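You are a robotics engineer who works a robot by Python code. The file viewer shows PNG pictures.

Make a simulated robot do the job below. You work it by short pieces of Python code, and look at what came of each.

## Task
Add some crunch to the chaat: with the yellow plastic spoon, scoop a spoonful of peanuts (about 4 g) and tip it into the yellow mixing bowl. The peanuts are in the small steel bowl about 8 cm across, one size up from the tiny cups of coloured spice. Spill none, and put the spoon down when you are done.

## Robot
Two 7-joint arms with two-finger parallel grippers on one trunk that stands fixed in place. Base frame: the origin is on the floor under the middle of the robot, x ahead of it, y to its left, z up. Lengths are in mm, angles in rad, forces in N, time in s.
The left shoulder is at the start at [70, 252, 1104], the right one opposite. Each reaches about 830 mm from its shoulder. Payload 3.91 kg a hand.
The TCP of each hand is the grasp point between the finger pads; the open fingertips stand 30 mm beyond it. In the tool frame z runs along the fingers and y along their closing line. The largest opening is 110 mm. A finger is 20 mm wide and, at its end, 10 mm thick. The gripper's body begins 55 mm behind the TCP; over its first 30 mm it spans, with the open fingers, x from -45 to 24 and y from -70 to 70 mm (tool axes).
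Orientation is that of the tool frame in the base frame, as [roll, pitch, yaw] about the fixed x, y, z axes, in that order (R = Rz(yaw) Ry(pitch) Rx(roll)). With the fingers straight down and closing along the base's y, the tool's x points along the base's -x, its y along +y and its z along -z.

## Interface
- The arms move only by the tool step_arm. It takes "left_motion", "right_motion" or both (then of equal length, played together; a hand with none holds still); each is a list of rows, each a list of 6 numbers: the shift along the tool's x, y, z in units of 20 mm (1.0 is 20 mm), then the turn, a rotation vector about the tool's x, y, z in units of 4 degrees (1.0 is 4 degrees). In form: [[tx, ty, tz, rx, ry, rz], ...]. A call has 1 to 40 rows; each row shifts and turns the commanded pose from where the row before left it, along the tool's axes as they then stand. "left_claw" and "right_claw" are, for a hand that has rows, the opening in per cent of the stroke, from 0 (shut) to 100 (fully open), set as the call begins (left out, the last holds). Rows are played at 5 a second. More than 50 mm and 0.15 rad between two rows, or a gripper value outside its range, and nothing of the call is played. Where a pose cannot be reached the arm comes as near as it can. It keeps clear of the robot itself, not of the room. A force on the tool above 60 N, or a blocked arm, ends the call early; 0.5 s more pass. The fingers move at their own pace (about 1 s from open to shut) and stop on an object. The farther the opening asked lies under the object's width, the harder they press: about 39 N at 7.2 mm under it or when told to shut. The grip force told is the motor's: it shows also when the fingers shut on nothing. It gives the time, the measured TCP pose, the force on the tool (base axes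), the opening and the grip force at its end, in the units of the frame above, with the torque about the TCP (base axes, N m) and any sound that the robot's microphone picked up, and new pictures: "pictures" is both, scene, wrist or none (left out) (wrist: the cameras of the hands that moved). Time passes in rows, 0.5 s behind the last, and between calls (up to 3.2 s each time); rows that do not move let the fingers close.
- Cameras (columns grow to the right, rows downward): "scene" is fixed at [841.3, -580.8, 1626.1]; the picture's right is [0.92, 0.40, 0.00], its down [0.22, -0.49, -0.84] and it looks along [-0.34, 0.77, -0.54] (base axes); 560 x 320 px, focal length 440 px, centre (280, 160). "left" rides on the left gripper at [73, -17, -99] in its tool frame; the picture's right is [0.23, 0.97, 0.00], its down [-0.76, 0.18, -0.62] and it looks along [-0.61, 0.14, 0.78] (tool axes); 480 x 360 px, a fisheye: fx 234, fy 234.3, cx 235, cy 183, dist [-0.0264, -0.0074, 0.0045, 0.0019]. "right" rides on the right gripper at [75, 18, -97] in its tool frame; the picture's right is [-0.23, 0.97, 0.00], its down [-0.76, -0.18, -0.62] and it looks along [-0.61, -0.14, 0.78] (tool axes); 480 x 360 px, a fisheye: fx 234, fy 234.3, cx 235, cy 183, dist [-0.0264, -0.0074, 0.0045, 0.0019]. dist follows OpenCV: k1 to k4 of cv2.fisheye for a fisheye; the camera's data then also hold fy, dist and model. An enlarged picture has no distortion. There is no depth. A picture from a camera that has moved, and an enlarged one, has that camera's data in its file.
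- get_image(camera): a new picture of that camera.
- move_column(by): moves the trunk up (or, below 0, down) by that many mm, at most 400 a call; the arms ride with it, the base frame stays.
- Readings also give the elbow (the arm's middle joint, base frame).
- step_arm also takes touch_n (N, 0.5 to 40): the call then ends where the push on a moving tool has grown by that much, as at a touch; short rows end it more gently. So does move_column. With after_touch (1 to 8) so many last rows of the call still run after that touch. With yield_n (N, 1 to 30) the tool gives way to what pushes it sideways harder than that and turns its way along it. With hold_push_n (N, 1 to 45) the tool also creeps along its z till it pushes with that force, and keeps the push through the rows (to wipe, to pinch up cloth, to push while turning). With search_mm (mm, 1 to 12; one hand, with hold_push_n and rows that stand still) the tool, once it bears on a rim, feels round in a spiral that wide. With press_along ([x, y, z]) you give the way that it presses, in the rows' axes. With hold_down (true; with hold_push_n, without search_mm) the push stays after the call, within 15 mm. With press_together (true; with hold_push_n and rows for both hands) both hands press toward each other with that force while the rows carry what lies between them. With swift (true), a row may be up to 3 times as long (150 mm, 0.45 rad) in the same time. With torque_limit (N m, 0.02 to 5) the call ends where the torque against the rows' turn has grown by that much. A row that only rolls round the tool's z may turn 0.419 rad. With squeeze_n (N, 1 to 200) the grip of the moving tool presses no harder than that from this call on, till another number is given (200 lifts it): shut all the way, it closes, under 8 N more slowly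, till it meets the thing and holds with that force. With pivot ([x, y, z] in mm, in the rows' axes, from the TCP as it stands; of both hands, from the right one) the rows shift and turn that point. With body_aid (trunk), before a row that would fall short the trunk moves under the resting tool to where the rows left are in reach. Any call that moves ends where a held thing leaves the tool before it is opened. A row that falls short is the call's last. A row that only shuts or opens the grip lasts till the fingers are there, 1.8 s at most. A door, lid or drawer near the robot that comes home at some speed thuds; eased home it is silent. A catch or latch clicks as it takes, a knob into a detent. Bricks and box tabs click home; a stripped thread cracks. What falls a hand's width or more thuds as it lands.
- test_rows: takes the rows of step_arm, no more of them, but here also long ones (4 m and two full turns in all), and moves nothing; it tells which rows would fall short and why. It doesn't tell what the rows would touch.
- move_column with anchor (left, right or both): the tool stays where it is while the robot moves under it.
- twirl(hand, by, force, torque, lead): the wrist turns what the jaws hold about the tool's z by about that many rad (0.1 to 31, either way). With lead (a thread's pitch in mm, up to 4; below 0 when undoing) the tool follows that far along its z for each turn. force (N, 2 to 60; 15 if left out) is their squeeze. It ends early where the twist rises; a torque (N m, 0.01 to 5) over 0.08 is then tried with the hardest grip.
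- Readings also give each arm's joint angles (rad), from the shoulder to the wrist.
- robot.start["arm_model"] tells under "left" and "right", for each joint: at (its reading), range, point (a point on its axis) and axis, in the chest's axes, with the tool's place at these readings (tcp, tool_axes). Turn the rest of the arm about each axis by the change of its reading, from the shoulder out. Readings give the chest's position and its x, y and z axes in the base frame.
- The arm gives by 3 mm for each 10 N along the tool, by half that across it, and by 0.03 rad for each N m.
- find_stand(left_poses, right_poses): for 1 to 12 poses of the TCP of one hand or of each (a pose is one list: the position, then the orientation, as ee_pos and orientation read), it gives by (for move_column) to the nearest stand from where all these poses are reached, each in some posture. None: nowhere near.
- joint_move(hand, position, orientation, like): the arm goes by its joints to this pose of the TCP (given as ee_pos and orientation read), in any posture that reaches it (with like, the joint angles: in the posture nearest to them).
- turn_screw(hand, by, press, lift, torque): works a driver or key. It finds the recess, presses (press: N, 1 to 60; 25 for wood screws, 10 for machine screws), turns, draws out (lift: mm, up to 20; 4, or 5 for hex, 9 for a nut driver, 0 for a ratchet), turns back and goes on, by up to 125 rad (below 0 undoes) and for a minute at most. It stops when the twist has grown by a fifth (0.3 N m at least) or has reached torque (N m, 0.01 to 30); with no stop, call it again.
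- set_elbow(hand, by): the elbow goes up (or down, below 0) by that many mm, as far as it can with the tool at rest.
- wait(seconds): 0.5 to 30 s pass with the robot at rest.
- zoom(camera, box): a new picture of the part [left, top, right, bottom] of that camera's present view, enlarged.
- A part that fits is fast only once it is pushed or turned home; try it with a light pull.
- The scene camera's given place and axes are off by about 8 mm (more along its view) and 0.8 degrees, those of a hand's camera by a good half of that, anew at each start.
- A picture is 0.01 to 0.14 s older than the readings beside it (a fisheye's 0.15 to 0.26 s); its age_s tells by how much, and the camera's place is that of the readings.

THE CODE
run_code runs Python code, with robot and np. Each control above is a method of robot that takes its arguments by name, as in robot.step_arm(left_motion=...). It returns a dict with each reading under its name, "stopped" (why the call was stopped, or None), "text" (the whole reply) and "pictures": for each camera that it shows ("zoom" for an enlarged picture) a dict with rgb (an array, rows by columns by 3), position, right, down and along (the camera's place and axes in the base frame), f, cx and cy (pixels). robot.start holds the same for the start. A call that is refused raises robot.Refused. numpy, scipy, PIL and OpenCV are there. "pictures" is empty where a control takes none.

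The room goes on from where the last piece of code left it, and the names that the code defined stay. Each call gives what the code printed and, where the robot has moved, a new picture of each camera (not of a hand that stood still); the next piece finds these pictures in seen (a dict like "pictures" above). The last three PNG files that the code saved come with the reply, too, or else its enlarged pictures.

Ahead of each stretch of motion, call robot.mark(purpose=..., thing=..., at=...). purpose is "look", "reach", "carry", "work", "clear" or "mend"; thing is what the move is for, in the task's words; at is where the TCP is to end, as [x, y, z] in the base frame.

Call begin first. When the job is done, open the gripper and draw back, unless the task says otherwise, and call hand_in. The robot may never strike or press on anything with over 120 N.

Request:
begin()

```text
The code runs in /workdir/runs/start0.
time_s: 0.0
left_ee_pos: [338.5, 433.9, 1207.6]
left_orientation: [-3.141, -0.002, -3.141]
left_ft_force: [0.0, 0.9, 0.5]
left_moment: [-0.03, 0.04, -0.02]
left_width: 110.2
left_grip_force: 0.1
left_joint angles: [0.686, 2.11, 0.353, 1.836, 2.26, -1.88, 0.428]
left_elbow: [67.8, 530.4, 1287.3]
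right_ee_pos: [364.8, 16.2, 1128.5]
right_orientation: [3.141, 0.003, -3.141]
right_ft_force: [0.0, -0.2, 0.4]
right_moment: [0.01, -0.03, -0.01]
right_width: 110.1
right_grip_force: 0.0
right_joint angles: [2.276, 0.098, -1.094, 1.766, -1.264, 2.005, -1.358]
right_elbow: [397.4, -257.7, 1182.3]
trunk travel left (down, up): [-369.0, 146.0]
chest position: [51.9, -0.6, 1114.0]
chest axes: [[0.8708, -0.0002, -0.4917], [0.0002, 1.0, 0.0], [0.4917, -0.0001, 0.8708]]
at 0 s; pictures: scene, right, left
```

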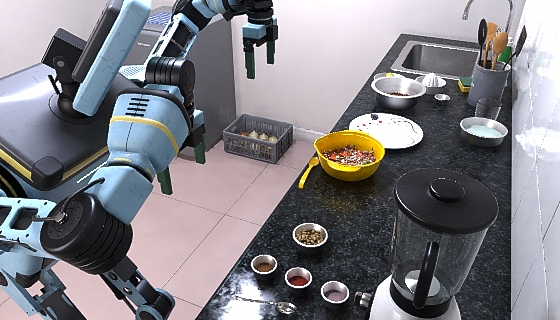

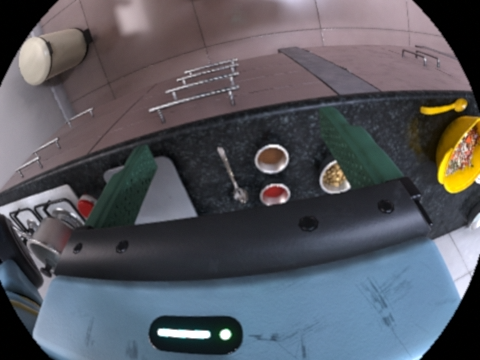

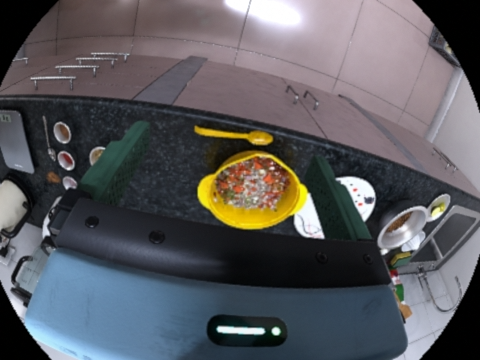

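```python
import json
from PIL import Image
st=robot.start
print({k:(v if k not in('pictures','text') else '...') for k,v in st.items()})
for k,p in st['pictures'].items():
    print(k,{a:b for a,b in p.items() if a!='rgb'})
z1=robot.zoom(camera='scene',box=[280,115,400,205])
z2=robot.zoom(camera='scene',box=[230,210,370,320])
z3=robot.zoom(camera='left',box=[180,110,320,230])
for z in (z1,z2,z3):
    p=z['pictures']['zoom']; print(p['rgb'].shape,{a:b for a,b in p.items() if a!='rgb'})
```

```text
{'stopped': None, 'text': '...', 'time_s': 0.0, 'left_ee_pos': [338.5, 433.9, 1207.6], 'left_orientation': [-3.141, -0.002, -3.141], 'left_ft_force': [0.0, 0.9, 0.5], 'left_moment': [-0.03, 0.04, -0.02], 'left_width': 110.2, 'left_grip_force': 0.1, 'left_joint angles': [0.686, 2.11, 0.353, 1.836, 2.26, -1.88, 0.428], 'left_elbow': [67.8, 530.4, 1287.3], 'right_ee_pos': [364.8, 16.2, 1128.5], 'right_orientation': [3.141, 0.003, -3.141], 'right_ft_force': [0.0, -0.2, 0.4], 'right_moment': [0.01, -0.03, -0.01], 'right_width': 110.1, 'right_grip_force': 0.0, 'right_joint angles': [2.276, 0.098, -1.094, 1.766, -1.264, 2.005, -1.358], 'right_elbow': [397.4, -257.7, 1182.3], 'trunk travel left (down, up)': [-369.0, 146.0], 'chest position': [51.9, -0.6, 1114.0], 'chest axes': [[0.8708, -0.0002, -0.4917], [0.0002, 1.0, 0.0], [0.4917, -0.0001, 0.8708]], 'pictures': '...', 'arm_model': {'left': {'at': [0.68609, 2.10993, 0.35168, 1.83591, 2.2609, -1.87937, 0.42795], 'range': [[-1.15192, 2.96706], [-0.40143, 2.56563], [-2.56563, 2.56563], [0.03491, 2.51327], [-2.86234, 2.86234], [-2.00713, 2.00713], [-3.00197, 3.00197]], 'point': [[20.0, 182.0, 0.0], [20.0, 252.0, 0.0], [-12.5, 337.7, 39.7], [-72.1, 532.3, 156.9], [-17.7, 516.9, 242.8], [108.7, 434.2, 387.1], [135.8, 434.2, 339.2]], 'axis':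 [[0.0, -1.0, 0.0], [0.7737, 0.0, 0.6336], [0.3253, -0.8582, -0.3972], [0.777, 0.482, -0.405], [-0.6054, 0.3955, -0.6907], [-0.3615, -0.9098, -0.2042], [-0.4917, -0.0001, 0.8708]], 'slides': [False, False, False, False, False, False, False], 'tcp': [202.1, 434.2, 221.6], 'tool_axes': [[-0.8708, 0.0002, -0.4917], [0.0001, 1.0, 0.0002], [0.4917, 0.0001, -0.8708]]}, 'right': {'at': [2.27556, 0.09687, -1.09502, 1.76645, -1.26309, 2.00521, -1.35699], 'range': [[-1.15192, 2.96706], [-0.40143, 2.56563], [-2.56563, 2.56563], [0.03491, 2.51327], [-2.86234, 2.86234], [-2.00713, 2.00713], [-3.00197, 3.00197]], 'point': [[20.0, -182.0, 0.0], [20.0, -252.0, 0.0], [95.7, -261.7, 64.4], [265.4, -257.7, 226.7], [249.6, -168.2, 274.7], [171.4, 17.0, 331.5], [198.5, 17.0, 283.6]], 'axis': [[0.0, -1.0, 0.0], [0.6478, 0.0, -0.7618], [0.7582, -0.0968, 0.6448], [-0.6096, -0.4559, 0.6485], [-0.3742, 0.8867, 0.2716], [-0.8506, -0.2115, -0.4813], [0.4925, -0.0002, -0.8703]], 'slides': [False, False, False, False, False, False, False], 'tcp': [265.0, 17.0, 166.1], 'tool_axes': [[-0.8703, 0.0007, -0.4925], [0.0007, 1.0, 0.0002], [0.4925, -0.0002, -0.8703]]}}}
scene {'position': array([ 841.3, -580.8, 1626.1]), 'right': array([0.9162, 0.4006, 0.    ]), 'down': array([ 0.2159, -0.4938, -0.8423]), 'along': array([-0.3375,  0.7718, -0.539 ]), 'f': 439.6, 'cx': 280.0, 'cy': 160.0, 'age_s': 0.095}
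right {'position': array([ 290.3,   34.7, 1225.8]), 'right': array([ 2.297e-01,  9.733e-01, -9.000e-04]), 'down': array([ 0.7606, -0.1789,  0.6241]), 'along': array([ 0.6071, -0.1441, -0.7813]), 'f': 234.0, 'cx': 235.0, 'cy': 183.0, 'fy': 234.3, 'dist': array([-0.0264, -0.0074,  0.0045,  0.0019]), 'model': 'fisheye', 'age_s': 0.221}
left {'position': array([ 263.9,  416.5, 1306.3]), 'right': array([-0.2264,  0.974 ,  0.0012]), 'down': array([0.762 , 0.1764, 0.6231]), 'along': array([ 0.6067,  0.1419, -0.7822]), 'f': 234.0, 'cx': 235.0, 'cy': 183.0, 'fy': 234.3, 'dist': array([-0.0264, -0.0074,  0.0045,  0.0019]), 'model': 'fisheye', 'age_s': 0.224}
(320, 560, 3) {'position': array([ 841.3, -580.8, 1626.1]), 'right': array([0.9162, 0.4006, 0.    ]), 'down': array([ 0.2159, -0.4938, -0.8423]), 'along': array([-0.3375,  0.7718, -0.539 ]), 'f': 1563.0, 'cx': 66.7, 'cy': 160.0, 'age_s': 0.095}
(320, 560, 3) {'position': array([ 841.3, -580.8, 1626.1]), 'right': array([0.9162, 0.4006, 0.    ]), 'down': array([ 0.2159, -0.4938, -0.8423]), 'along': array([-0.3375,  0.7718, -0.539 ]), 'f': 1278.8, 'cx': 221.8, 'cy': -145.5, 'age_s': 0.095}
(480, 480, 3) {'position': array([ 263.9,  416.5, 1306.3]), 'right': array([-0.2264,  0.974 ,  0.0012]), 'down': array([0.762 , 0.1764, 0.6231]), 'along': array([ 0.6067,  0.1419, -0.7822]), 'f': 743.4, 'cx': 184.7, 'cy': 286.9, 'age_s': 0.224}
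at 0 s; pictures: 002_zoom.png, 003_zoom.png, 004_zoom.png
```

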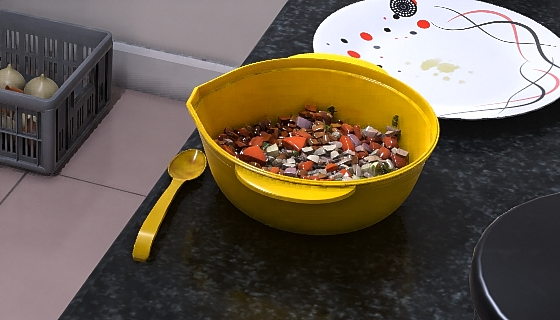

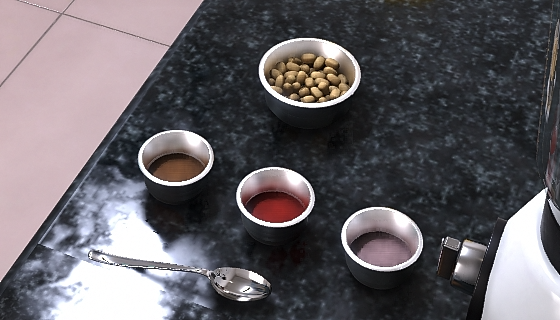

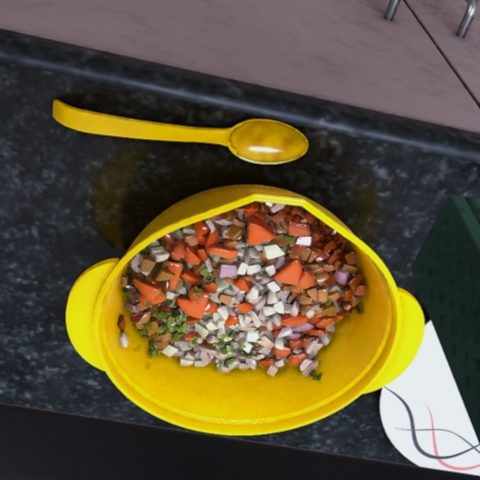

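```python
import cv2
from scipy.spatial.transform import Rotation as Rot
from scipy.optimize import least_squares
def Z(cam,box):
    return robot.zoom(camera=cam,box=box)['pictures']['zoom']
def ray(p,u,v):
    if p.get('model')=='fisheye':
        K=np.array([[p['f'],0,p['cx']],[0,p['fy'],p['cy']],[0,0,1.]])
        x,y=cv2.fisheye.undistortPoints(np.array([[[u,v]]],float),K,np.array(p['dist'],float))[0,0]
    else:
        x,y=(u-p['cx'])/p['f'],(v-p['cy'])/p['f']
    d=x*np.array(p['right'])+y*np.array(p['down'])+np.array(p['along'])
    return np.array(p['position'],float),d/np.linalg.norm(d)
def proj(p,X):
    X=np.atleast_2d(X).astype(float)-np.array(p['position'])
    c=np.stack([X@p['right'],X@p['down'],X@p['along']],1)
    if p.get('model')=='fisheye':
        K=np.array([[p['f'],0,p['cx']],[0,p['fy'],p['cy']],[0,0,1.]])
        return cv2.fisheye.projectPoints(c[None],np.zeros(3),np.zeros(3),K,np.array(p['dist'],float))[0][0]
    return np.stack([p['f']*c[:,0]/c[:,2]+p['cx'],p['f']*c[:,1]/c[:,2]+p['cy']],1)
def tri(*obs):
    A=np.zeros((3,3));b=np.zeros(3);rs=[]
    for p,u,v in obs:
        o,d=ray(p,u,v);M=np.eye(3)-np.outer(d,d);A+=M;b+=M@o;rs.append((o,M))
    X=np.linalg.solve(A,b)
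    return X.round(1),[round(float(np.linalg.norm(M@(X-o))),1) for o,M in rs]
def onz(p,u,v,z):
    o,d=ray(p,u,v);return (o+d*(z-o[2])/d[2]).round(1)
np.set_printoptions(suppress=True,precision=3)
s_sp=Z('scene',[285,150,335,195])
l_sp=Z('left',[190,92,280,182])
r_sp=Z('right',[412,78,472,138])
```

```text
at 0 s; pictures: 005_zoom.png, 006_zoom.png, 007_zoom.png
```

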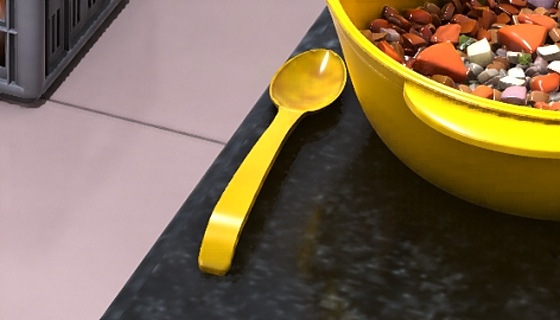

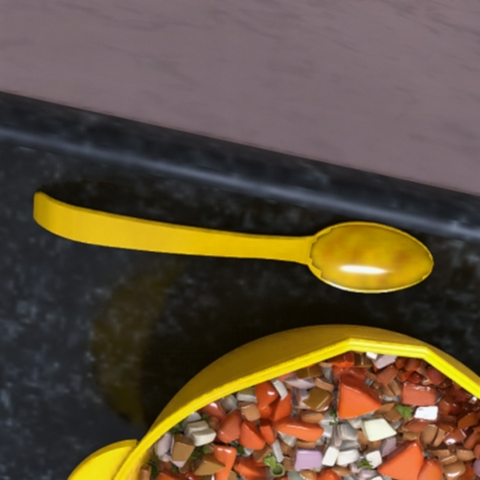

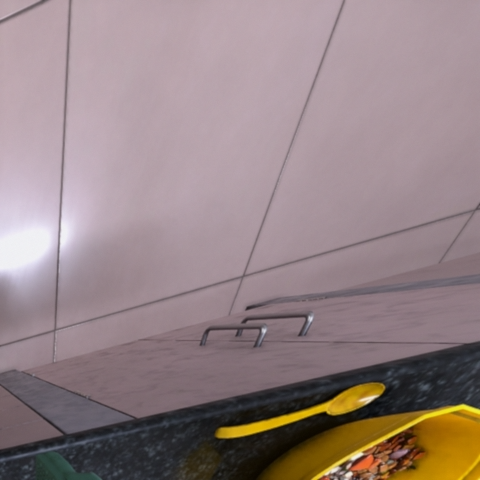

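```python
s_pn=Z('scene',[285,215,337,260])
r_pn=Z('right',[245,125,365,225])
l_pn=Z('left',[35,110,120,195])
```

```text
at 0 s; pictures: 008_zoom.png, 009_zoom.png, 010_zoom.png
```

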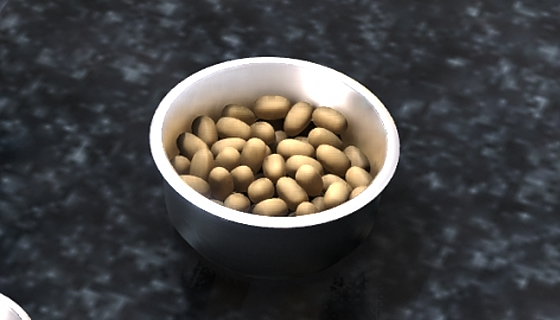

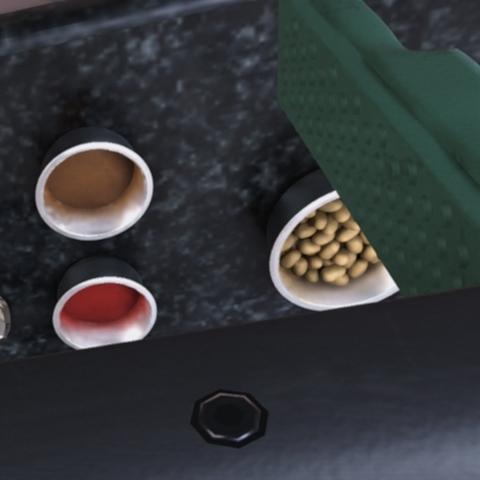

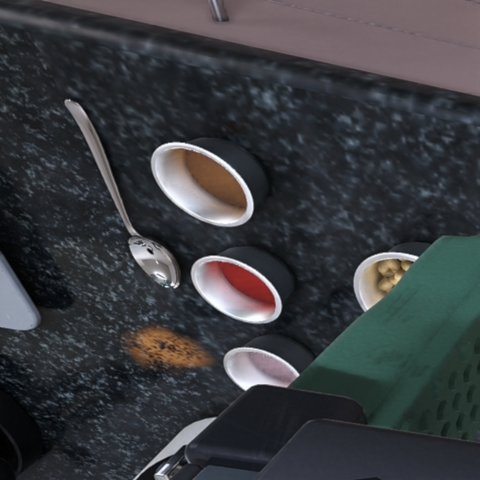

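```python
s2=z2['pictures']['zoom'];s1=z1['pictures']['zoom'];l1=z3['pictures']['zoom']
pts={
'tip':[(s_sp,327,49),(l_sp,433,262),(r_sp,384,386)],
'neck':[(s_sp,291,110),(l_sp,311,250),(r_sp,328,407)],
'end':[(s_sp,212,272),(l_sp,35,207),(r_sp,216,433)],
'brown':[(s2,176,157),(l_pn,202,184),(r_pn,94,191)],
'red':[(s2,275,196),(l_pn,236,289),(r_pn,105,313)],
'steelend':[(s2,89,254),(l_pn,68,100)],
'steeltip':[(s2,271,290),(l_pn,176,287)],
'spout':[(s1,188,101),(l1,275,196)],
}
for k,o in pts.items():
    print(k,tri(*o), [tri(o[i],o[j]) for i in range(len(o)) for j in range(i+1,len(o))] if len(o)>2 else '')
```

```text
tip (array([465.2, 551.8, 871.5]), [9.4, 5.8, 10.4]) [(array([470. , 548.5, 877.4]), [5.1, 5.1]), (array([463.6, 577.9, 855.6]), [5.6, 5.6]), (array([459.6, 545.1, 874.3]), [6.4, 6.4])]
neck (array([471.1, 498.2, 874.1]), [6.0, 3.2, 6.5]) [(array([473.7, 496.6, 878.4]), [3.0, 3.0]), (array([470.3, 510.8, 865.7]), [4.4, 4.4]), (array([468.7, 495.3, 873.7]), [4.0, 4.0])]
end (array([479.4, 384.5, 866. ]), [5.3, 4.2, 7.9]) [(array([482.6, 383.7, 870.9]), [1.5, 1.5]), (array([478. , 393.6, 857.9]), [5.2, 5.2]), (array([478. , 382.6, 864.5]), [5.7, 5.7])]
brown (array([523.1,  51.6, 891.3]), [4.3, 5.1, 8.6]) [(array([525.8,  54.1, 895. ]), [0.8, 0.8]), (array([520.5,  51.6, 889.7]), [6.2, 6.2]), (array([527. ,  47.2, 883.2]), [6.0, 6.0])]
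red (array([607.7,  46.7, 889.7]), [4.4, 4.8, 8.5]) [(array([609.9,  48.9, 893.8]), [0.4, 0.4]), (array([605.4,  46.9, 887.5]), [6.2, 6.2]), (array([612.7,  42.2, 881.9]), [5.8, 5.8])]
steelend (array([498.6, -34.8, 867.5]), [3.0, 3.0]) 
steeltip (array([634.3, -14.6, 872.6]), [2.2, 2.2]) 
spout (array([471.4, 519. , 944.7]), [2.8, 2.8])
at 0 s; pictures: none, as the robot has not moved
```

```python
import time,os
print(os.cpu_count())
s_lh=Z('scene',[215,0,305,90])
s_rh=Z('scene',[130,105,240,205])
s_bl=Z('scene',[300,150,560,320])
```

```text
2
at 0 s; pictures: 011_zoom.png, 012_zoom.png, 013_zoom.png
```

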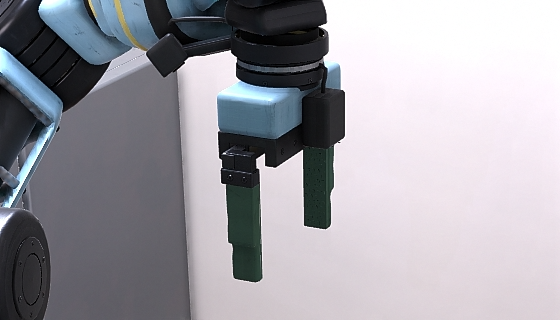

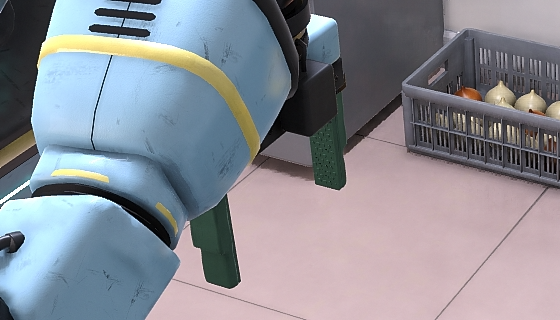

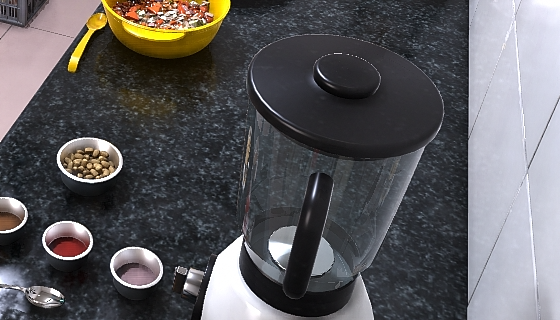

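```python
def Rm(o): return Rot.from_euler('xyz',o).as_matrix()
def pose(r,h): return np.array(r[h+'_ee_pos'],float),Rm(r[h+'_orientation'])
def save(name,img): Image.fromarray(np.ascontiguousarray(img).astype(np.uint8)).save(name)
def up(p,k=2):
    q=dict(p);q['rgb']=cv2.resize(np.ascontiguousarray(p['rgb']),None,fx=k,fy=k,interpolation=cv2.INTER_CUBIC)
    q['f']=p['f']*k;q['cx']=p['cx']*k;q['cy']=p['cy']*k
    if 'fy' in p:q['fy']=p['fy']*k
    return q
s_lf=Z('scene',[240,50,282,82]); s_rf=Z('scene',[155,145,215,200])
for nm,p,h in(('a',s_lf,'left'),('b',s_rf,'right')):
    q=up(p);im=q['rgb'].copy();P,R=pose(st,h)
    for s in(-1,1):
        c=np.array([[-10,s*55,30],[10,s*55,30],[10,s*65,30],[-10,s*65,30]])@R.T+P
        uv=proj(q,c);print(h,s,uv.round(0).tolist())
        cv2.polylines(im,[uv.round().astype(np.int32)],True,(255,0,0),1)
    save(nm+'.png',im)
save('c.png',up(st['pictures']['left'],2)['rgb'])
```

```text
left -1 [[427.0, 650.0], [290.0, 626.0], [255.0, 653.0], [392.0, 677.0]]
left 1 [[776.0, 370.0], [647.0, 349.0], [677.0, 326.0], [805.0, 346.0]]
right -1 [[416.0, 627.0], [317.0, 598.0], [281.0, 632.0], [380.0, 661.0]]
right 1 [[766.0, 292.0], [674.0, 268.0], [703.0, 241.0], [795.0, 264.0]]
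at 0 s; pictures: a.png, b.png, c.png
```

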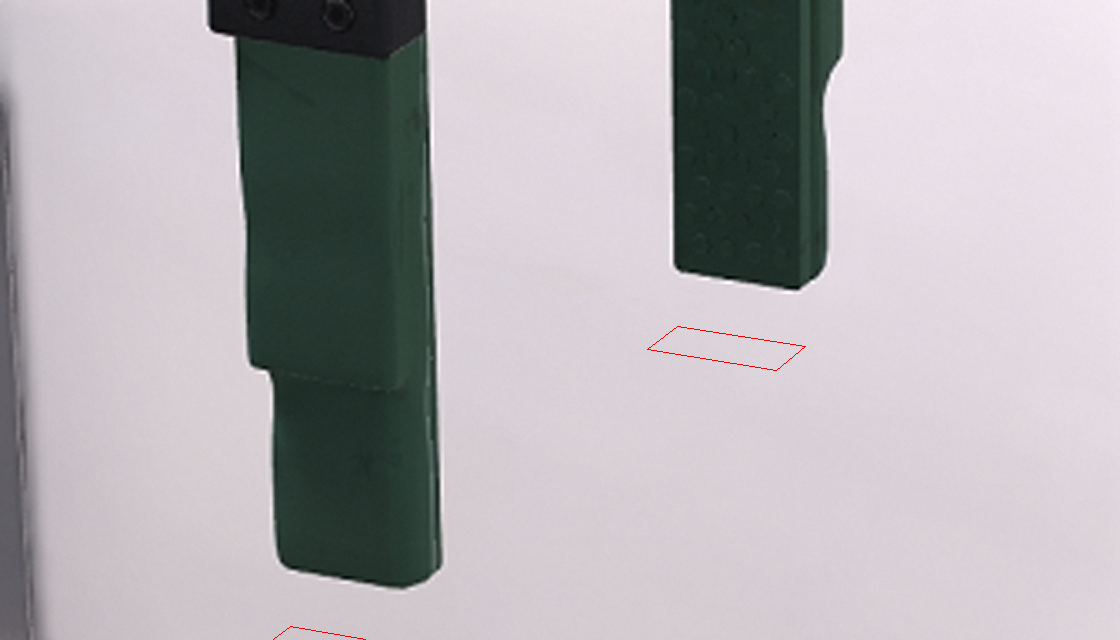

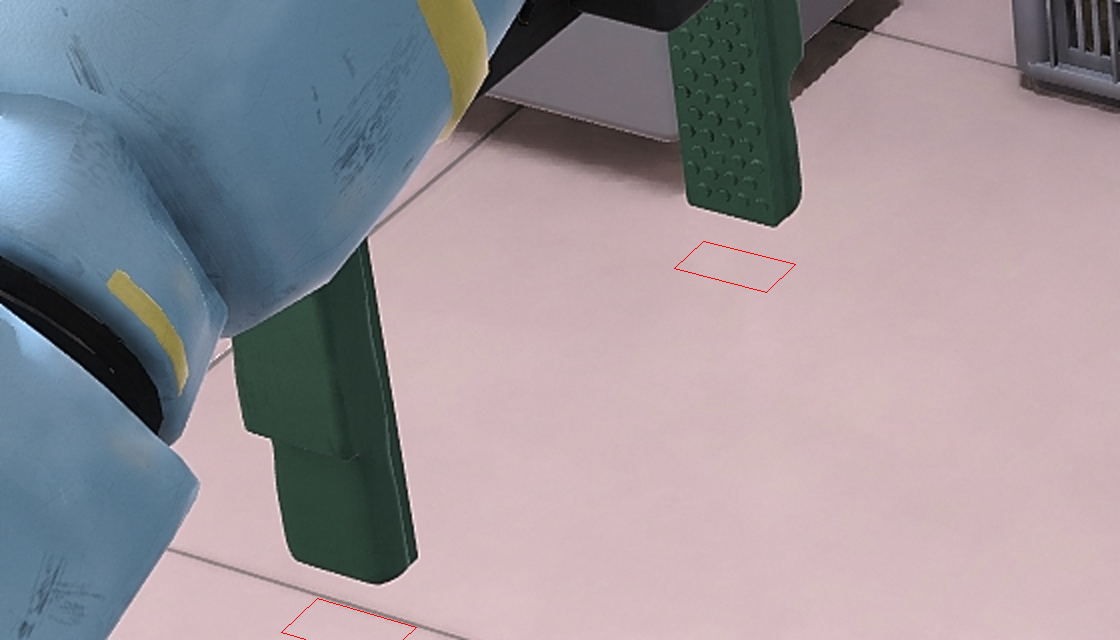

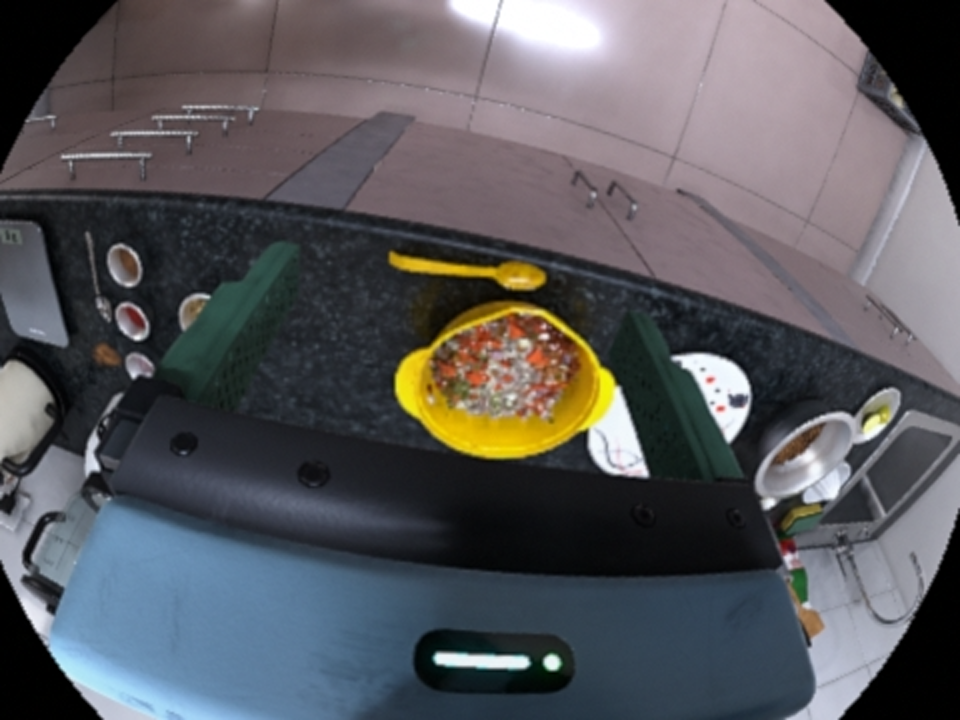

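```python
l_f1=Z('left',[110,105,170,165]); l_f2=Z('left',[285,140,345,200])
r_f1=Z('right',[115,130,175,190]); r_f2=Z('right',[300,92,360,152])
ims=[]
for p,h,s in((l_f1,'left',-1),(l_f2,'left',1),(r_f1,'right',-1),(r_f2,'right',1)):
    im=p['rgb'].copy();P,R=pose(st,h)
    c=np.array([[-10,s*55,30],[10,s*55,30],[10,s*65,30],[-10,s*65,30]])@R.T+P
    uv=proj(p,c);print(h,s,uv.round(0).tolist())
    cv2.polylines(im,[uv.round().astype(np.int32)],True,(255,0,0),1)
    ims.append(np.clip((im/255.)**0.6*255,0,255))
save('a.png',np.vstack([np.hstack(ims[:2]),np.hstack(ims[2:])]))
for h in('left','right'):
    p=st['pictures'][h];P,R=pose(st,h)
    print(R.T@(p['position']-P),R.T@p['right'],R.T@p['down'],R.T@p['along'])
```

```text
left -1 [[346.0, 356.0], [345.0, 177.0], [236.0, 155.0], [246.0, 337.0]]
left 1 [[156.0, 308.0], [245.0, 144.0], [342.0, 164.0], [247.0, 325.0]]
right -1 [[391.0, 390.0], [305.0, 234.0], [213.0, 254.0], [305.0, 407.0]]
right 1 [[124.0, 447.0], [124.0, 273.0], [230.0, 250.0], [222.0, 428.0]]
[ 74.808 -17.414 -98.54 ] [ 0.226  0.974 -0.001] [-0.761  0.176 -0.625] [-0.608  0.142  0.781]
[ 74.197  18.602 -97.512] [-0.23   0.973  0.002] [-0.762 -0.179 -0.622] [-0.605 -0.145  0.783]
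at 0 s; pictures: a.png
```

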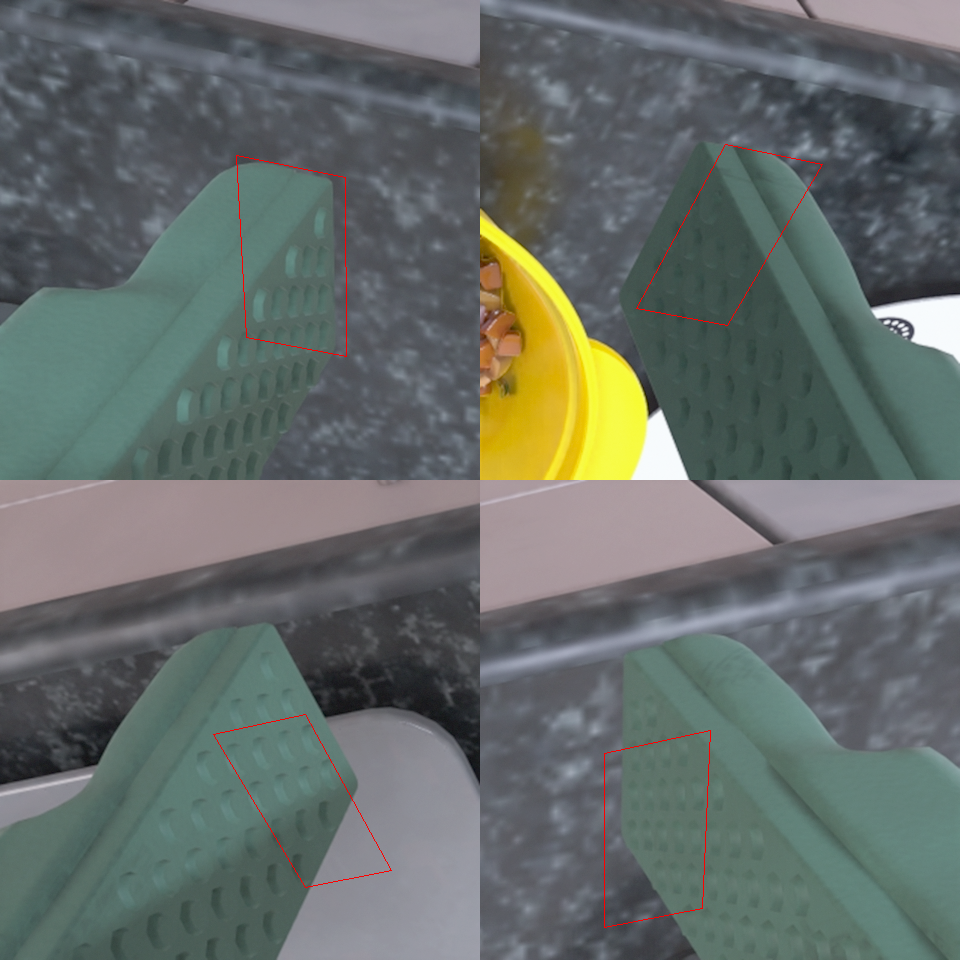

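```python
def corr(p,x):
    q=dict(p);B=np.stack([p['right'],p['down'],p['along']],1)
    q['position']=np.array(p['position'])+B@x[:3]
    B2=B@Rot.from_rotvec(x[3:6]).as_matrix()
    q['right'],q['down'],q['along']=B2.T
    return q
PL,RL=pose(st,'left');PR,RR=pose(st,'right')
def T(h,x,y,z=30): return (PL+RL@[x,y,z]) if h=='l' else (PR+RR@[x,y,z])
a=up(s_lf);b=up(s_rf)
ctrl=[(0,a,T('l',-10,-55),444,567),(0,a,T('l',-10,-65),408,592),(0,a,T('l',10,-65),280,568),(0,a,T('l',-10,55),800,291),(0,a,T('l',10,55),675,271),
(0,b,T('r',-10,-55),419,557),(0,b,T('r',-10,-65),385,588),(0,b,T('r',10,-65),290,559),(0,b,T('r',-10,55),777,228),(0,b,T('r',10,55),688,205),
(1,l_f1,T('l',-10,-55),332,352),(1,l_f1,T('l',10,-55),332,174),(1,l_f2,T('l',-10,55),139,301),(1,l_f2,T('l',10,55),226,139),
(2,r_f1,T('r',-10,-55),360,308),(2,r_f1,T('r',10,-55),272,141),(2,r_f2,T('r',-10,55),142,360),(2,r_f2,T('r',10,55),143,174)]
def cid(p):
    return [i for i,k in enumerate(('scene','left','right')) if np.allclose(p['position'],st['pictures'][k]['position'])][0]
names=list(pts)
X0=np.array([tri(*pts[k])[0] for k in names])
def res(v):
    C=v[:18].reshape(3,6);X=v[18:].reshape(-1,3);r=[]
    r+=list(C[0]/[8,8,12,.014,.014,.014])+list(C[1]/[4.5,4.5,6,.008,.008,.008])+list(C[2]/[4.5,4.5,6,.008,.008,.008])
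    for c,p,W,u,vv in ctrl:
        q=corr(p,C[c]);d=np.linalg.norm(W-q['position'])
        r+=list((proj(q,W)[0]-[u,vv])/q['f']*d/1.0)
    for k,W in zip(names,X):
        for p,u,vv in pts[k]:
            q=corr(p,C[cid(p)]);o,d=ray(q,u,vv)
            r+=list(np.cross(W-o,d)/1.0)
    return np.array(r)
sol=least_squares(res,np.r_[np.zeros(18),X0.ravel()],x_scale='jac')
C=sol.x[:18].reshape(3,6);print(C,sol.cost)
for k,W in zip(names,sol.x[18:].reshape(-1,3)):
    print(k,W.round(1),tri(*[(corr(p,C[cid(p)]),u,v) for p,u,v in pts[k]])[1])
s_h=Z('scene',[292,162,322,192]); l_h=Z('left',[192,102,252,162]); r_h=Z('right',[416,92,456,122])
save('a.png',up(s_h)['rgb']);save('b.png',up(l_h)['rgb']);save('c.png',up(r_h)['rgb'])
```

```text
[[ 4.412  6.009 -5.967 -0.005 -0.005 -0.006]
 [ 2.507  1.306 -0.956  0.005 -0.006  0.003]
 [ 1.283  6.72   6.361 -0.008 -0.003 -0.002]] 17.664982602903287
tip [470.2 549.9 864.6] [2.2, 1.5, 2.1]
neck [476.3 495.8 867.3] [0.9, 1.2, 1.9]
end [485.  381.  859.5] [0.7, 0.4, 0.4]
brown [529.4  44.8 887. ] [0.6, 0.4, 0.3]
red [614.1  40.  886.5] [0.8, 0.4, 0.4]
steelend [501.6 -44.9 859.6] [0.5, 0.5]
steeltip [638.8 -24.  865.9] [0.5, 0.5]
spout [473.  519.1 934. ] [1.1, 1.1]
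at 0 s; pictures: a.png, b.png, c.png
```

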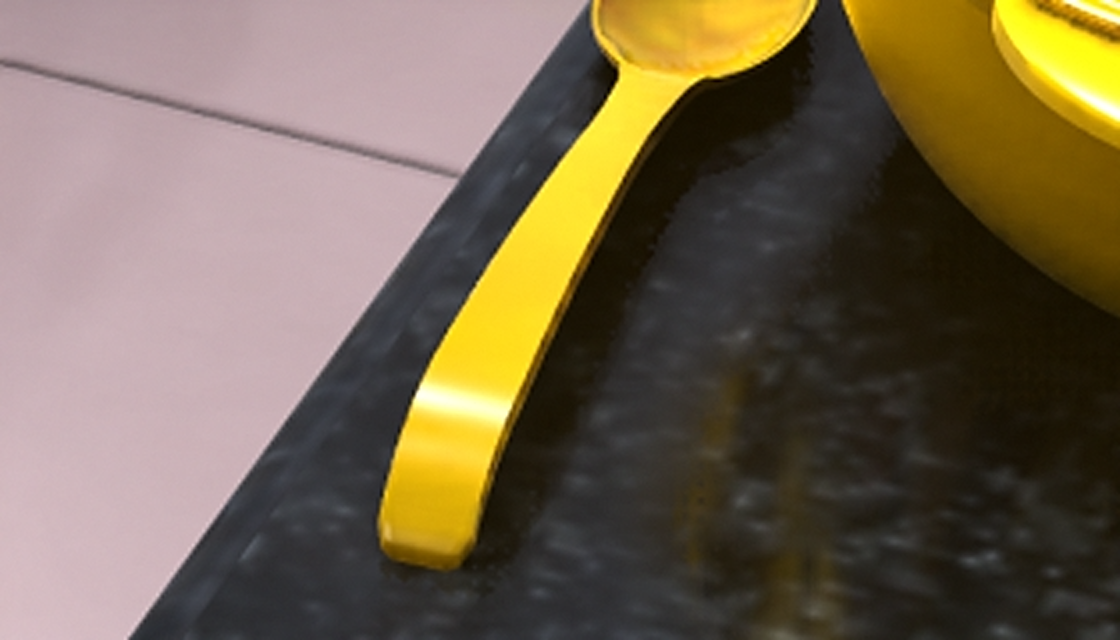

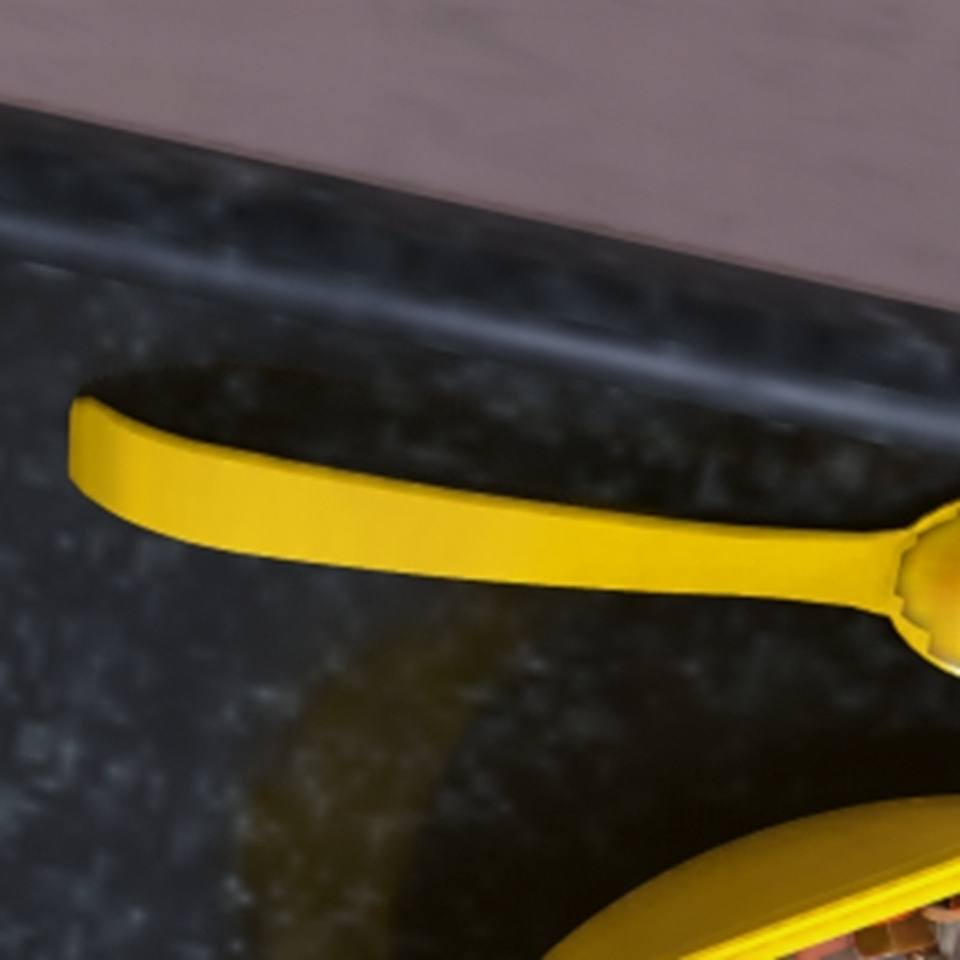

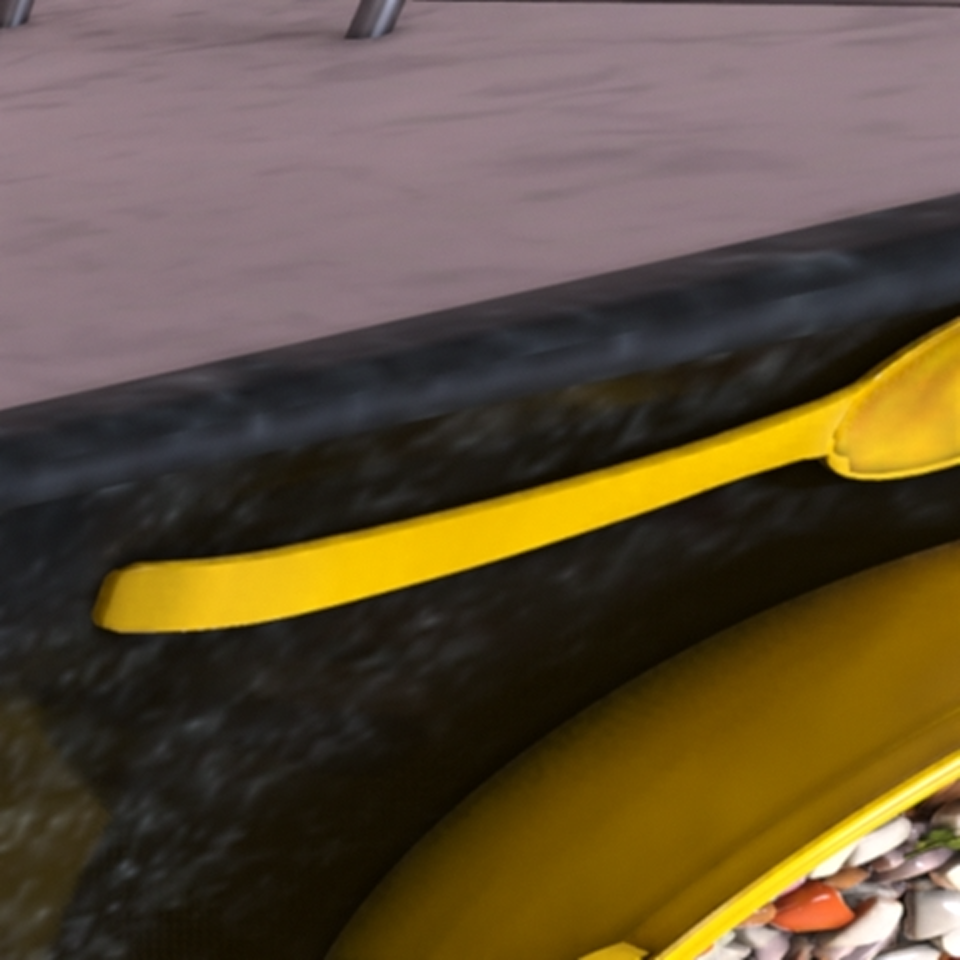

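```python
cc=lambda p:corr(p,C[cid(p)])
Wp=dict(zip(names,sol.x[18:].reshape(-1,3)))
tip,neck,end=Wp['tip'],Wp['neck'],Wp['end']
hd=tip-end;hd[2]=0;hd/=np.linalg.norm(hd);nrm=np.array([hd[1],-hd[0],0]);print('heading',np.degrees(np.arctan2(hd[1],hd[0])))
def onpl(p,u,v,P0,n):
    o,d=ray(p,u,v);return o+d*((P0-o)@n)/(d@n)
def ymask(rgb):
    h=cv2.cvtColor(np.ascontiguousarray(rgb),cv2.COLOR_RGB2HSV)
    return ((h[...,0]>12)&(h[...,0]<35)&(h[...,1]>120)&(h[...,2]>110)).astype(np.uint8)
m=ymask(l_sp['rgb']);q=cc(l_sp)
for u in range(38,435,14):
    vs=np.where(m[180:305,u])[0]+180
    if len(vs):
        X=onpl(q,u,(vs.min()+vs.max())/2,end,nrm)
        w=(onz(q,u,vs.max()+.5,X[2])-onz(q,u,vs.min()-.5,X[2]))@nrm
        print(u,round((X-end)@hd,1),X.round(1),round(w,1))
m=ymask(s_sp['rgb']);q=cc(s_sp)
for v in range(270,50,-12):
    us=np.where(m[v,190:(348 if v>72 else 340)])[0]+190
    if len(us):
        X=onpl(q,(us.min()+us.max())/2,v,end,nrm);print('s',v,round((X-end)@hd,1),X.round(1))
def fitcirc(obs,x0):
    def r(x): return [np.linalg.norm(onpl(p,u,v,np.array([0,0,x[2]]),np.array([0,0,1.]))[:2]-x[:2])-x[3] for p,u,v in obs]
    s=least_squares(r,x0);return s.x,np.abs(s.fun).max()
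obs=[(cc(s_pn),*uv) for uv in[(150,140),(399,143),(275,57),(275,227),(185,82),(365,86),(186,201),(364,202)]]+[(cc(r_pn),*uv) for uv in[(269,262),(283,293),(320,310),(375,302),(284,226),(332,193)]]+[(cc(l_pn),*uv) for uv in[(354,280),(385,252),(363,309),(414,255)]]
print('peanut bowl',fitcirc(obs,[590,170,890,42]))
obs=[(cc(s1),*uv) for uv in[(439,130),(420,96),(420,163),(380,180),(215,146),(270,61)]]+[(cc(l1),*uv) for uv in[(97,318),(240,435),(399,300),(130,398),(350,403),(125,254),(375,253)]]
print('yellow bowl',fitcirc(obs,[580,520,930,100]))
print('blender lid',[onz(cc(s_bl),346,92,z) for z in(1200,1250,1300)], 'knob',onz(cc(s_bl),180,280,910))
```

```text
heading 94.98672792886522
38 1.8 [484.8 382.7 860.6] 13.8
52 8.2 [484.3 389.1 865.8] 15.0
66 14.2 [483.7 395.2 868.7] 15.1
80 20.2 [483.2 401.1 870.8] 15.0
94 26.0 [482.7 406.9 871.9] 15.0
108 31.7 [482.2 412.5 872.1] 15.0
122 37.4 [481.7 418.2 872.3] 14.1
136 43.1 [481.2 424.  872.5] 14.1
150 48.9 [480.7 429.7 872.8] 13.3
164 54.6 [480.2 435.4 873. ] 13.4
178 60.4 [479.7 441.1 872.8] 12.9
192 66.1 [479.2 446.8 872.5] 12.5
206 71.9 [478.7 452.6 872.3] 12.1
220 77.6 [478.2 458.3 872.1] 11.6
234 83.4 [477.7 464.1 871.4] 10.7
248 89.2 [477.2 469.9 870.8] 10.7
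262 95.1 [476.7 475.7 870.5] 10.3
276 101.0 [476.2 481.6 869.4] 10.8
290 106.8 [475.7 487.4 868.7] 10.8
304 112.7 [475.2 493.3 868.5] 12.1
318 118.5 [474.7 499.  871. ] 20.6
332 124.6 [474.1 505.1 868.5] 25.2
346 130.5 [473.6 511.  868.2] 29.4
360 136.5 [473.1 517.  867.6] 31.3
374 142.5 [472.6 522.9 867.3] 31.7
388 148.6 [472.1 529.  865.7] 29.1
402 154.5 [471.5 534.9 866.4] 25.9
416 160.6 [471.  541.  865.7] 20.4
430 166.7 [470.5 547.  865.5] 9.1
s 270 8.1 [484.3 389.1 854.5]
s 258 0.6 [484.9 381.6 865.8]
s 246 4.5 [484.6 385.5 869.2]
s 234 8.4 [484.2 389.4 872.6]
s 222 16.2 [483.6 397.1 873.3]
s 210 21.8 [483.1 402.7 875.7]
s 198 32.8 [482.1 413.7 874.4]
s 186 42.5 [481.3 423.3 874.1]
s 174 51.4 [480.5 432.2 874.3]
s 162 60.4 [479.7 441.2 874.6]
s 150 72.9 [478.6 453.6 872.7]
s 138 83.9 [477.7 464.6 871.8]
s 126 98.5 [476.4 479.1 868.7]
s 114 114.3 [475.  494.9 865. ]
s 102 137.0 [473.1 517.4 857.2]
s 90 141.4 [472.7 521.8 860.9]
s 78 146.8 [472.2 527.2 864. ]
s 66 147.4 [472.2 527.9 869.9]
s 54 160.4 [471.  540.8 868.5]
peanut bowl (array([592.262, 172.161, 893.194,  42.476]), np.float64(1.1615946528909902))
yellow bowl (array([582.151, 533.456, 935.541, 101.8  ]), np.float64(2.2565515838070667))
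blender lid [array([ 865.4,   17.6, 1200. ]), array([ 863.4,  -53.6, 1250. ]), array([ 861.4, -124.8, 1300. ])] knob [753.  18. 910.]
at 0 s; pictures: none, as the robot has not moved
```

```python
AM=st['arm_model']
chP=np.array(st['chest position']);chR=np.array(st['chest axes']).T
def fk(q,h='left',full=False):
    m=AM[h];R=np.eye(3);t=np.zeros(3);P=[];A=[]
    for i in range(7):
        ax=np.array(m['axis'][i]);ax=ax/np.linalg.norm(ax);p=np.array(m['point'][i])
        P.append(chP+chR@(R@p+t));A.append(chR@R@ax)
        Ri=Rot.from_rotvec(ax*(q[i]-m['at'][i])).as_matrix()
        t=R@(p-Ri@p)+t;R=R@Ri
    X=chP+chR@(R@np.array(m['tcp'])+t);Rt=chR@R@np.array(m['tool_axes']).T
    return (X,Rt,np.array(P),np.array(A)) if full else (X,Rt)
print(fk(st['left_joint angles'],full=True)[:3]);print(fk(st['right_joint angles'],'right',True)[2])
def ikstep(q,X,R,h='left',it=30):
    q=np.array(q,float);rg=np.array(AM[h]['range']);mid=rg.mean(1);hw=(rg[:,1]-rg[:,0])/2
    for k in range(it):
        x,r,P,A=fk(q,h,True)
        e=np.r_[(X-x)/300,Rot.from_matrix(R@r.T).as_rotvec()]
        J=np.vstack([np.cross(A,x-P).T/300,A.T])
        Ji=J.T@np.linalg.inv(J@J.T+1e-4*np.eye(6))
        g=-((q-mid)/hw)**9*0.05*(k<it-5)
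        q=np.clip(q+Ji@e+(np.eye(7)-Ji@J)@g,rg[:,0],rg[:,1])
    return q,np.linalg.norm(e[:3])*300,np.linalg.norm(e[3:])
D=np.radians
def Rsp(head,pitch=0,roll=0): # spoon frame: x to tip, z up; pitch>0 tip down
    return Rot.from_euler('ZYX',[D(head),D(pitch),D(roll)]).as_matrix()
def Rst(al): # tool axes in spoon frame
    a=D(al);x=np.array([np.cos(a),0,np.sin(a)]);z=np.array([np.sin(a),0,-np.cos(a)]);return np.stack([x,np.cross(z,x),z],1)
from scipy.spatial.transform import Slerp
def run_ik(q,poses,n=8):
    x,r=fk(q);out=[]
    for nm,X,R in poses:
        sl=Slerp([0,1],Rot.from_matrix([r,R]))
        for t in np.linspace(0,1,n+1)[1:]:
            q,ep,er=ikstep(q,x+(X-x)*t,sl(t).as_matrix(),it=12)
        P=fk(q,full=True)[2]
        print('  ',nm,q.round(2),round(ep,1),round(er,3),'tcp',X.round(),'elb',P[3].round(),'wr',P[5].round())
        x,r=X,R
    return q
for al in(35,):
  tcp_s=np.array([-124-18*np.tan(D(al)),0,24]) # tcp relative to tip, spoon frame
  def TP(nm,tipw,*a): R=Rsp(*a);return nm,np.array(tipw)+R@tcp_s,R@Rst(al)
  for H in(90,60,30,0,-30):
    print(al,H)
    run_ik(st['left_joint angles'],[TP('grasp',tip,95),TP('lift',tip+[0,-100,100],95),TP('enter',[592,172,875],H,60),TP('level',[610,190,905],H,-5),TP('over',[590,550,965],max(H,30),0),TP('tip',[590,550,925],max(H,30),55)])
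```

```text
(array([ 336.897,  433.526, 1207.893]), array([[-1.   ,  0.001,  0.001],
       [ 0.001,  1.   ,  0.001],
       [-0.001,  0.001, -1.   ]]), array([[  69.352,  181.396, 1104.166],
       [  69.366,  251.396, 1104.166],
       [  60.607,  337.095, 1154.724],
       [  66.364,  531.667, 1286.129],
       [ 155.91 ,  516.172, 1334.268],
       [ 336.791,  433.287, 1397.935],
       [ 336.881,  433.356, 1342.899]]))
[[  69.28  -182.604 1104.166]
 [  69.266 -252.604 1104.166]
 [ 166.83  -262.438 1123.065]
 [ 394.38  -258.767 1181.081]
 [ 404.341 -169.346 1230.769]
 [ 364.423   15.801 1318.91 ]
 [ 364.529   15.893 1263.874]]
35 90
   grasp [-0.44  2.44  0.5   1.87  1.53 -1.38 -0.53] 0.0 0.0 tcp [482. 414. 889.] elb [ 300.  455. 1234.] wr [ 492.  305. 1044.]
   lift [-0.44  2.51  0.88  1.88  1.7  -1.72 -0.46] 0.0 0.0 tcp [482. 314. 989.] elb [ 310.  431. 1251.] wr [ 492.  205. 1144.]
   enter [-0.82  2.57  1.41  1.39  2.09 -1.27 -0.81] 2.6 0.005 tcp [ 592.  124. 1005.] elb [ 357.  408. 1170.] wr [ 592.  208. 1178.]
   level [-1.04  2.57  1.41  1.25  1.39 -2.01 -0.35] 293.7 0.591 tcp [610.  52. 917.] elb [ 365.  408. 1104.] wr [ 622.  243. 1062.]
   over [-0.74  2.4   1.19  1.42  1.32 -1.8  -0.98] 0.0 0.0 tcp [590. 413. 989.] elb [ 323.  457. 1175.] wr [ 590.  304. 1145.]
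   tip [-0.72  2.26  1.31  0.77  2.07 -1.77 -1.63] 0.0 0.0 tcp [ 590.  491. 1051.] elb [ 294.  489. 1176.] wr [ 590.  556. 1229.]
35 60
   grasp [-0.44  2.44  0.5   1.87  1.53 -1.38 -0.53] 0.0 0.0 tcp [482. 414. 889.] elb [ 300.  455. 1234.] wr [ 492.  305. 1044.]
   lift [-0.44  2.51  0.88  1.88  1.7  -1.72 -0.46] 0.0 0.0 tcp [482. 314. 989.] elb [ 310.  431. 1251.] wr [ 492.  205. 1144.]
   enter [-0.84  2.57  1.44  1.3   2.18 -1.49 -1.34] 24.6 0.051 tcp [ 568.  131. 1005.] elb [ 359.  408. 1163.] wr [ 610.  228. 1178.]
   level [-1.06  2.57  1.45  1.7   1.16 -2.01 -0.62] 192.4 0.41 tcp [541.  70. 917.] elb [ 365.  408. 1100.] wr [ 523.  145. 1062.]
   over [-0.6   2.04  1.13  1.95  1.16 -1.64 -1.29] 0.0 0.0 tcp [522. 432. 989.] elb [ 232.  536. 1170.] wr [ 467.  337. 1145.]
   tip [-0.66  2.29  1.16  0.74  2.11 -1.9  -2.18] 0.0 0.0 tcp [ 561.  499. 1051.] elb [ 296.  483. 1186.] wr [ 593.  555. 1229.]
35 30
   grasp [-0.44  2.44  0.5   1.87  1.53 -1.38 -0.53] 0.0 0.0 tcp [482. 414. 889.] elb [ 300.  455. 1234.] wr [ 492.  305. 1044.]
   lift [-0.44  2.51  0.88  1.88  1.7  -1.72 -0.46] 0.0 0.0 tcp [482. 314. 989.] elb [ 310.  431. 1251.] wr [ 492.  205. 1144.]
   enter [-0.85  2.57  1.44  1.23  2.18 -1.72 -1.83] 47.1 0.103 tcp [ 551.  148. 1005.] elb [ 359.  408. 1161.] wr [ 621.  245. 1178.]
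   level [-0.99  2.57  1.36  2.12  0.97 -1.8  -0.95] 61.1 0.146 tcp [490. 121. 917.] elb [ 364.  408. 1119.] wr [ 404.  107. 1064.]
   over [-0.51  1.62  1.14  2.15  1.1  -1.41 -1.97] 0.0 0.0 tcp [472. 482. 989.] elb [ 112.  583. 1116.] wr [ 377.  427. 1145.]
   tip [-0.62  2.32  1.04  0.73  2.05 -1.98 -2.74] 0.0 0.0 tcp [ 539.  521. 1051.] elb [ 298.  478. 1193.] wr [ 595.  553. 1229.]
35 0
   grasp [-0.44  2.44  0.5   1.87  1.53 -1.38 -0.53] 0.0 0.0 tcp [482. 414. 889.] elb [ 300.  455. 1234.] wr [ 492.  305. 1044.]
   lift [-0.44  2.51  0.88  1.88  1.7  -1.72 -0.46] 0.0 0.0 tcp [482. 314. 989.] elb [ 310.  431. 1251.] wr [ 492.  205. 1144.]
   enter [-0.84  2.57  1.42  1.21  2.09 -1.89 -2.32] 64.4 0.145 tcp [ 544.  172. 1005.] elb [ 359.  408. 1162.] wr [ 626.  253. 1178.]
   level [-0.77  2.31  1.1   2.4   0.78 -1.3  -1.4 ] 0.0 0.0 tcp [472. 190. 917.] elb [ 307.  480. 1160.] wr [ 350.  190. 1063.]
   over [-0.39  1.62  1.02  2.15  1.1  -1.4  -1.97] 0.0 0.0 tcp [472. 482. 989.] elb [ 112.  583. 1118.] wr [ 377.  427. 1145.]
   tip [-0.6   2.33  0.97  0.73  2.1  -1.96 -2.75] 0.0 0.0 tcp [ 539.  521. 1051.] elb [ 298.  476. 1198.] wr [ 595.  553. 1229.]
35 -30
   grasp [-0.44  2.44  0.5   1.87  1.53 -1.38 -0.53] 0.0 0.0 tcp [482. 414. 889.] elb [ 300.  455. 1234.] wr [ 492.  305. 1044.]
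   lift [-0.44  2.51  0.88  1.88  1.7  -1.72 -0.46] 0.0 0.0 tcp [482. 314. 989.] elb [ 310.  431. 1251.] wr [ 492.  205. 1144.]
   enter [-0.83  2.57  1.41  1.23  1.92 -1.99 -2.84] 74.3 0.168 tcp [ 551.  196. 1005.] elb [ 358.  408. 1165.] wr [ 622.  248. 1178.]
   level [-0.85  1.88  1.19  2.27  1.07 -0.8  -2.45] 0.0 0.0 tcp [490. 259. 917.] elb [ 198.  559. 1120.] wr [ 384.  320. 1062.]
   over [-0.53  1.62  1.16  2.15  1.1  -1.41 -1.97] 0.0 0.0 tcp [472. 482. 989.] elb [ 112.  583. 1115.] wr [ 377.  427. 1145.]
   tip [-0.63  2.32  1.05  0.73  2.04 -1.98 -2.74] 0.0 0.0 tcp [ 539.  521. 1051.] elb [ 298.  478. 1193.] wr [ 595.  553. 1229.]
at 0 s; pictures: none, as the robot has not moved
```

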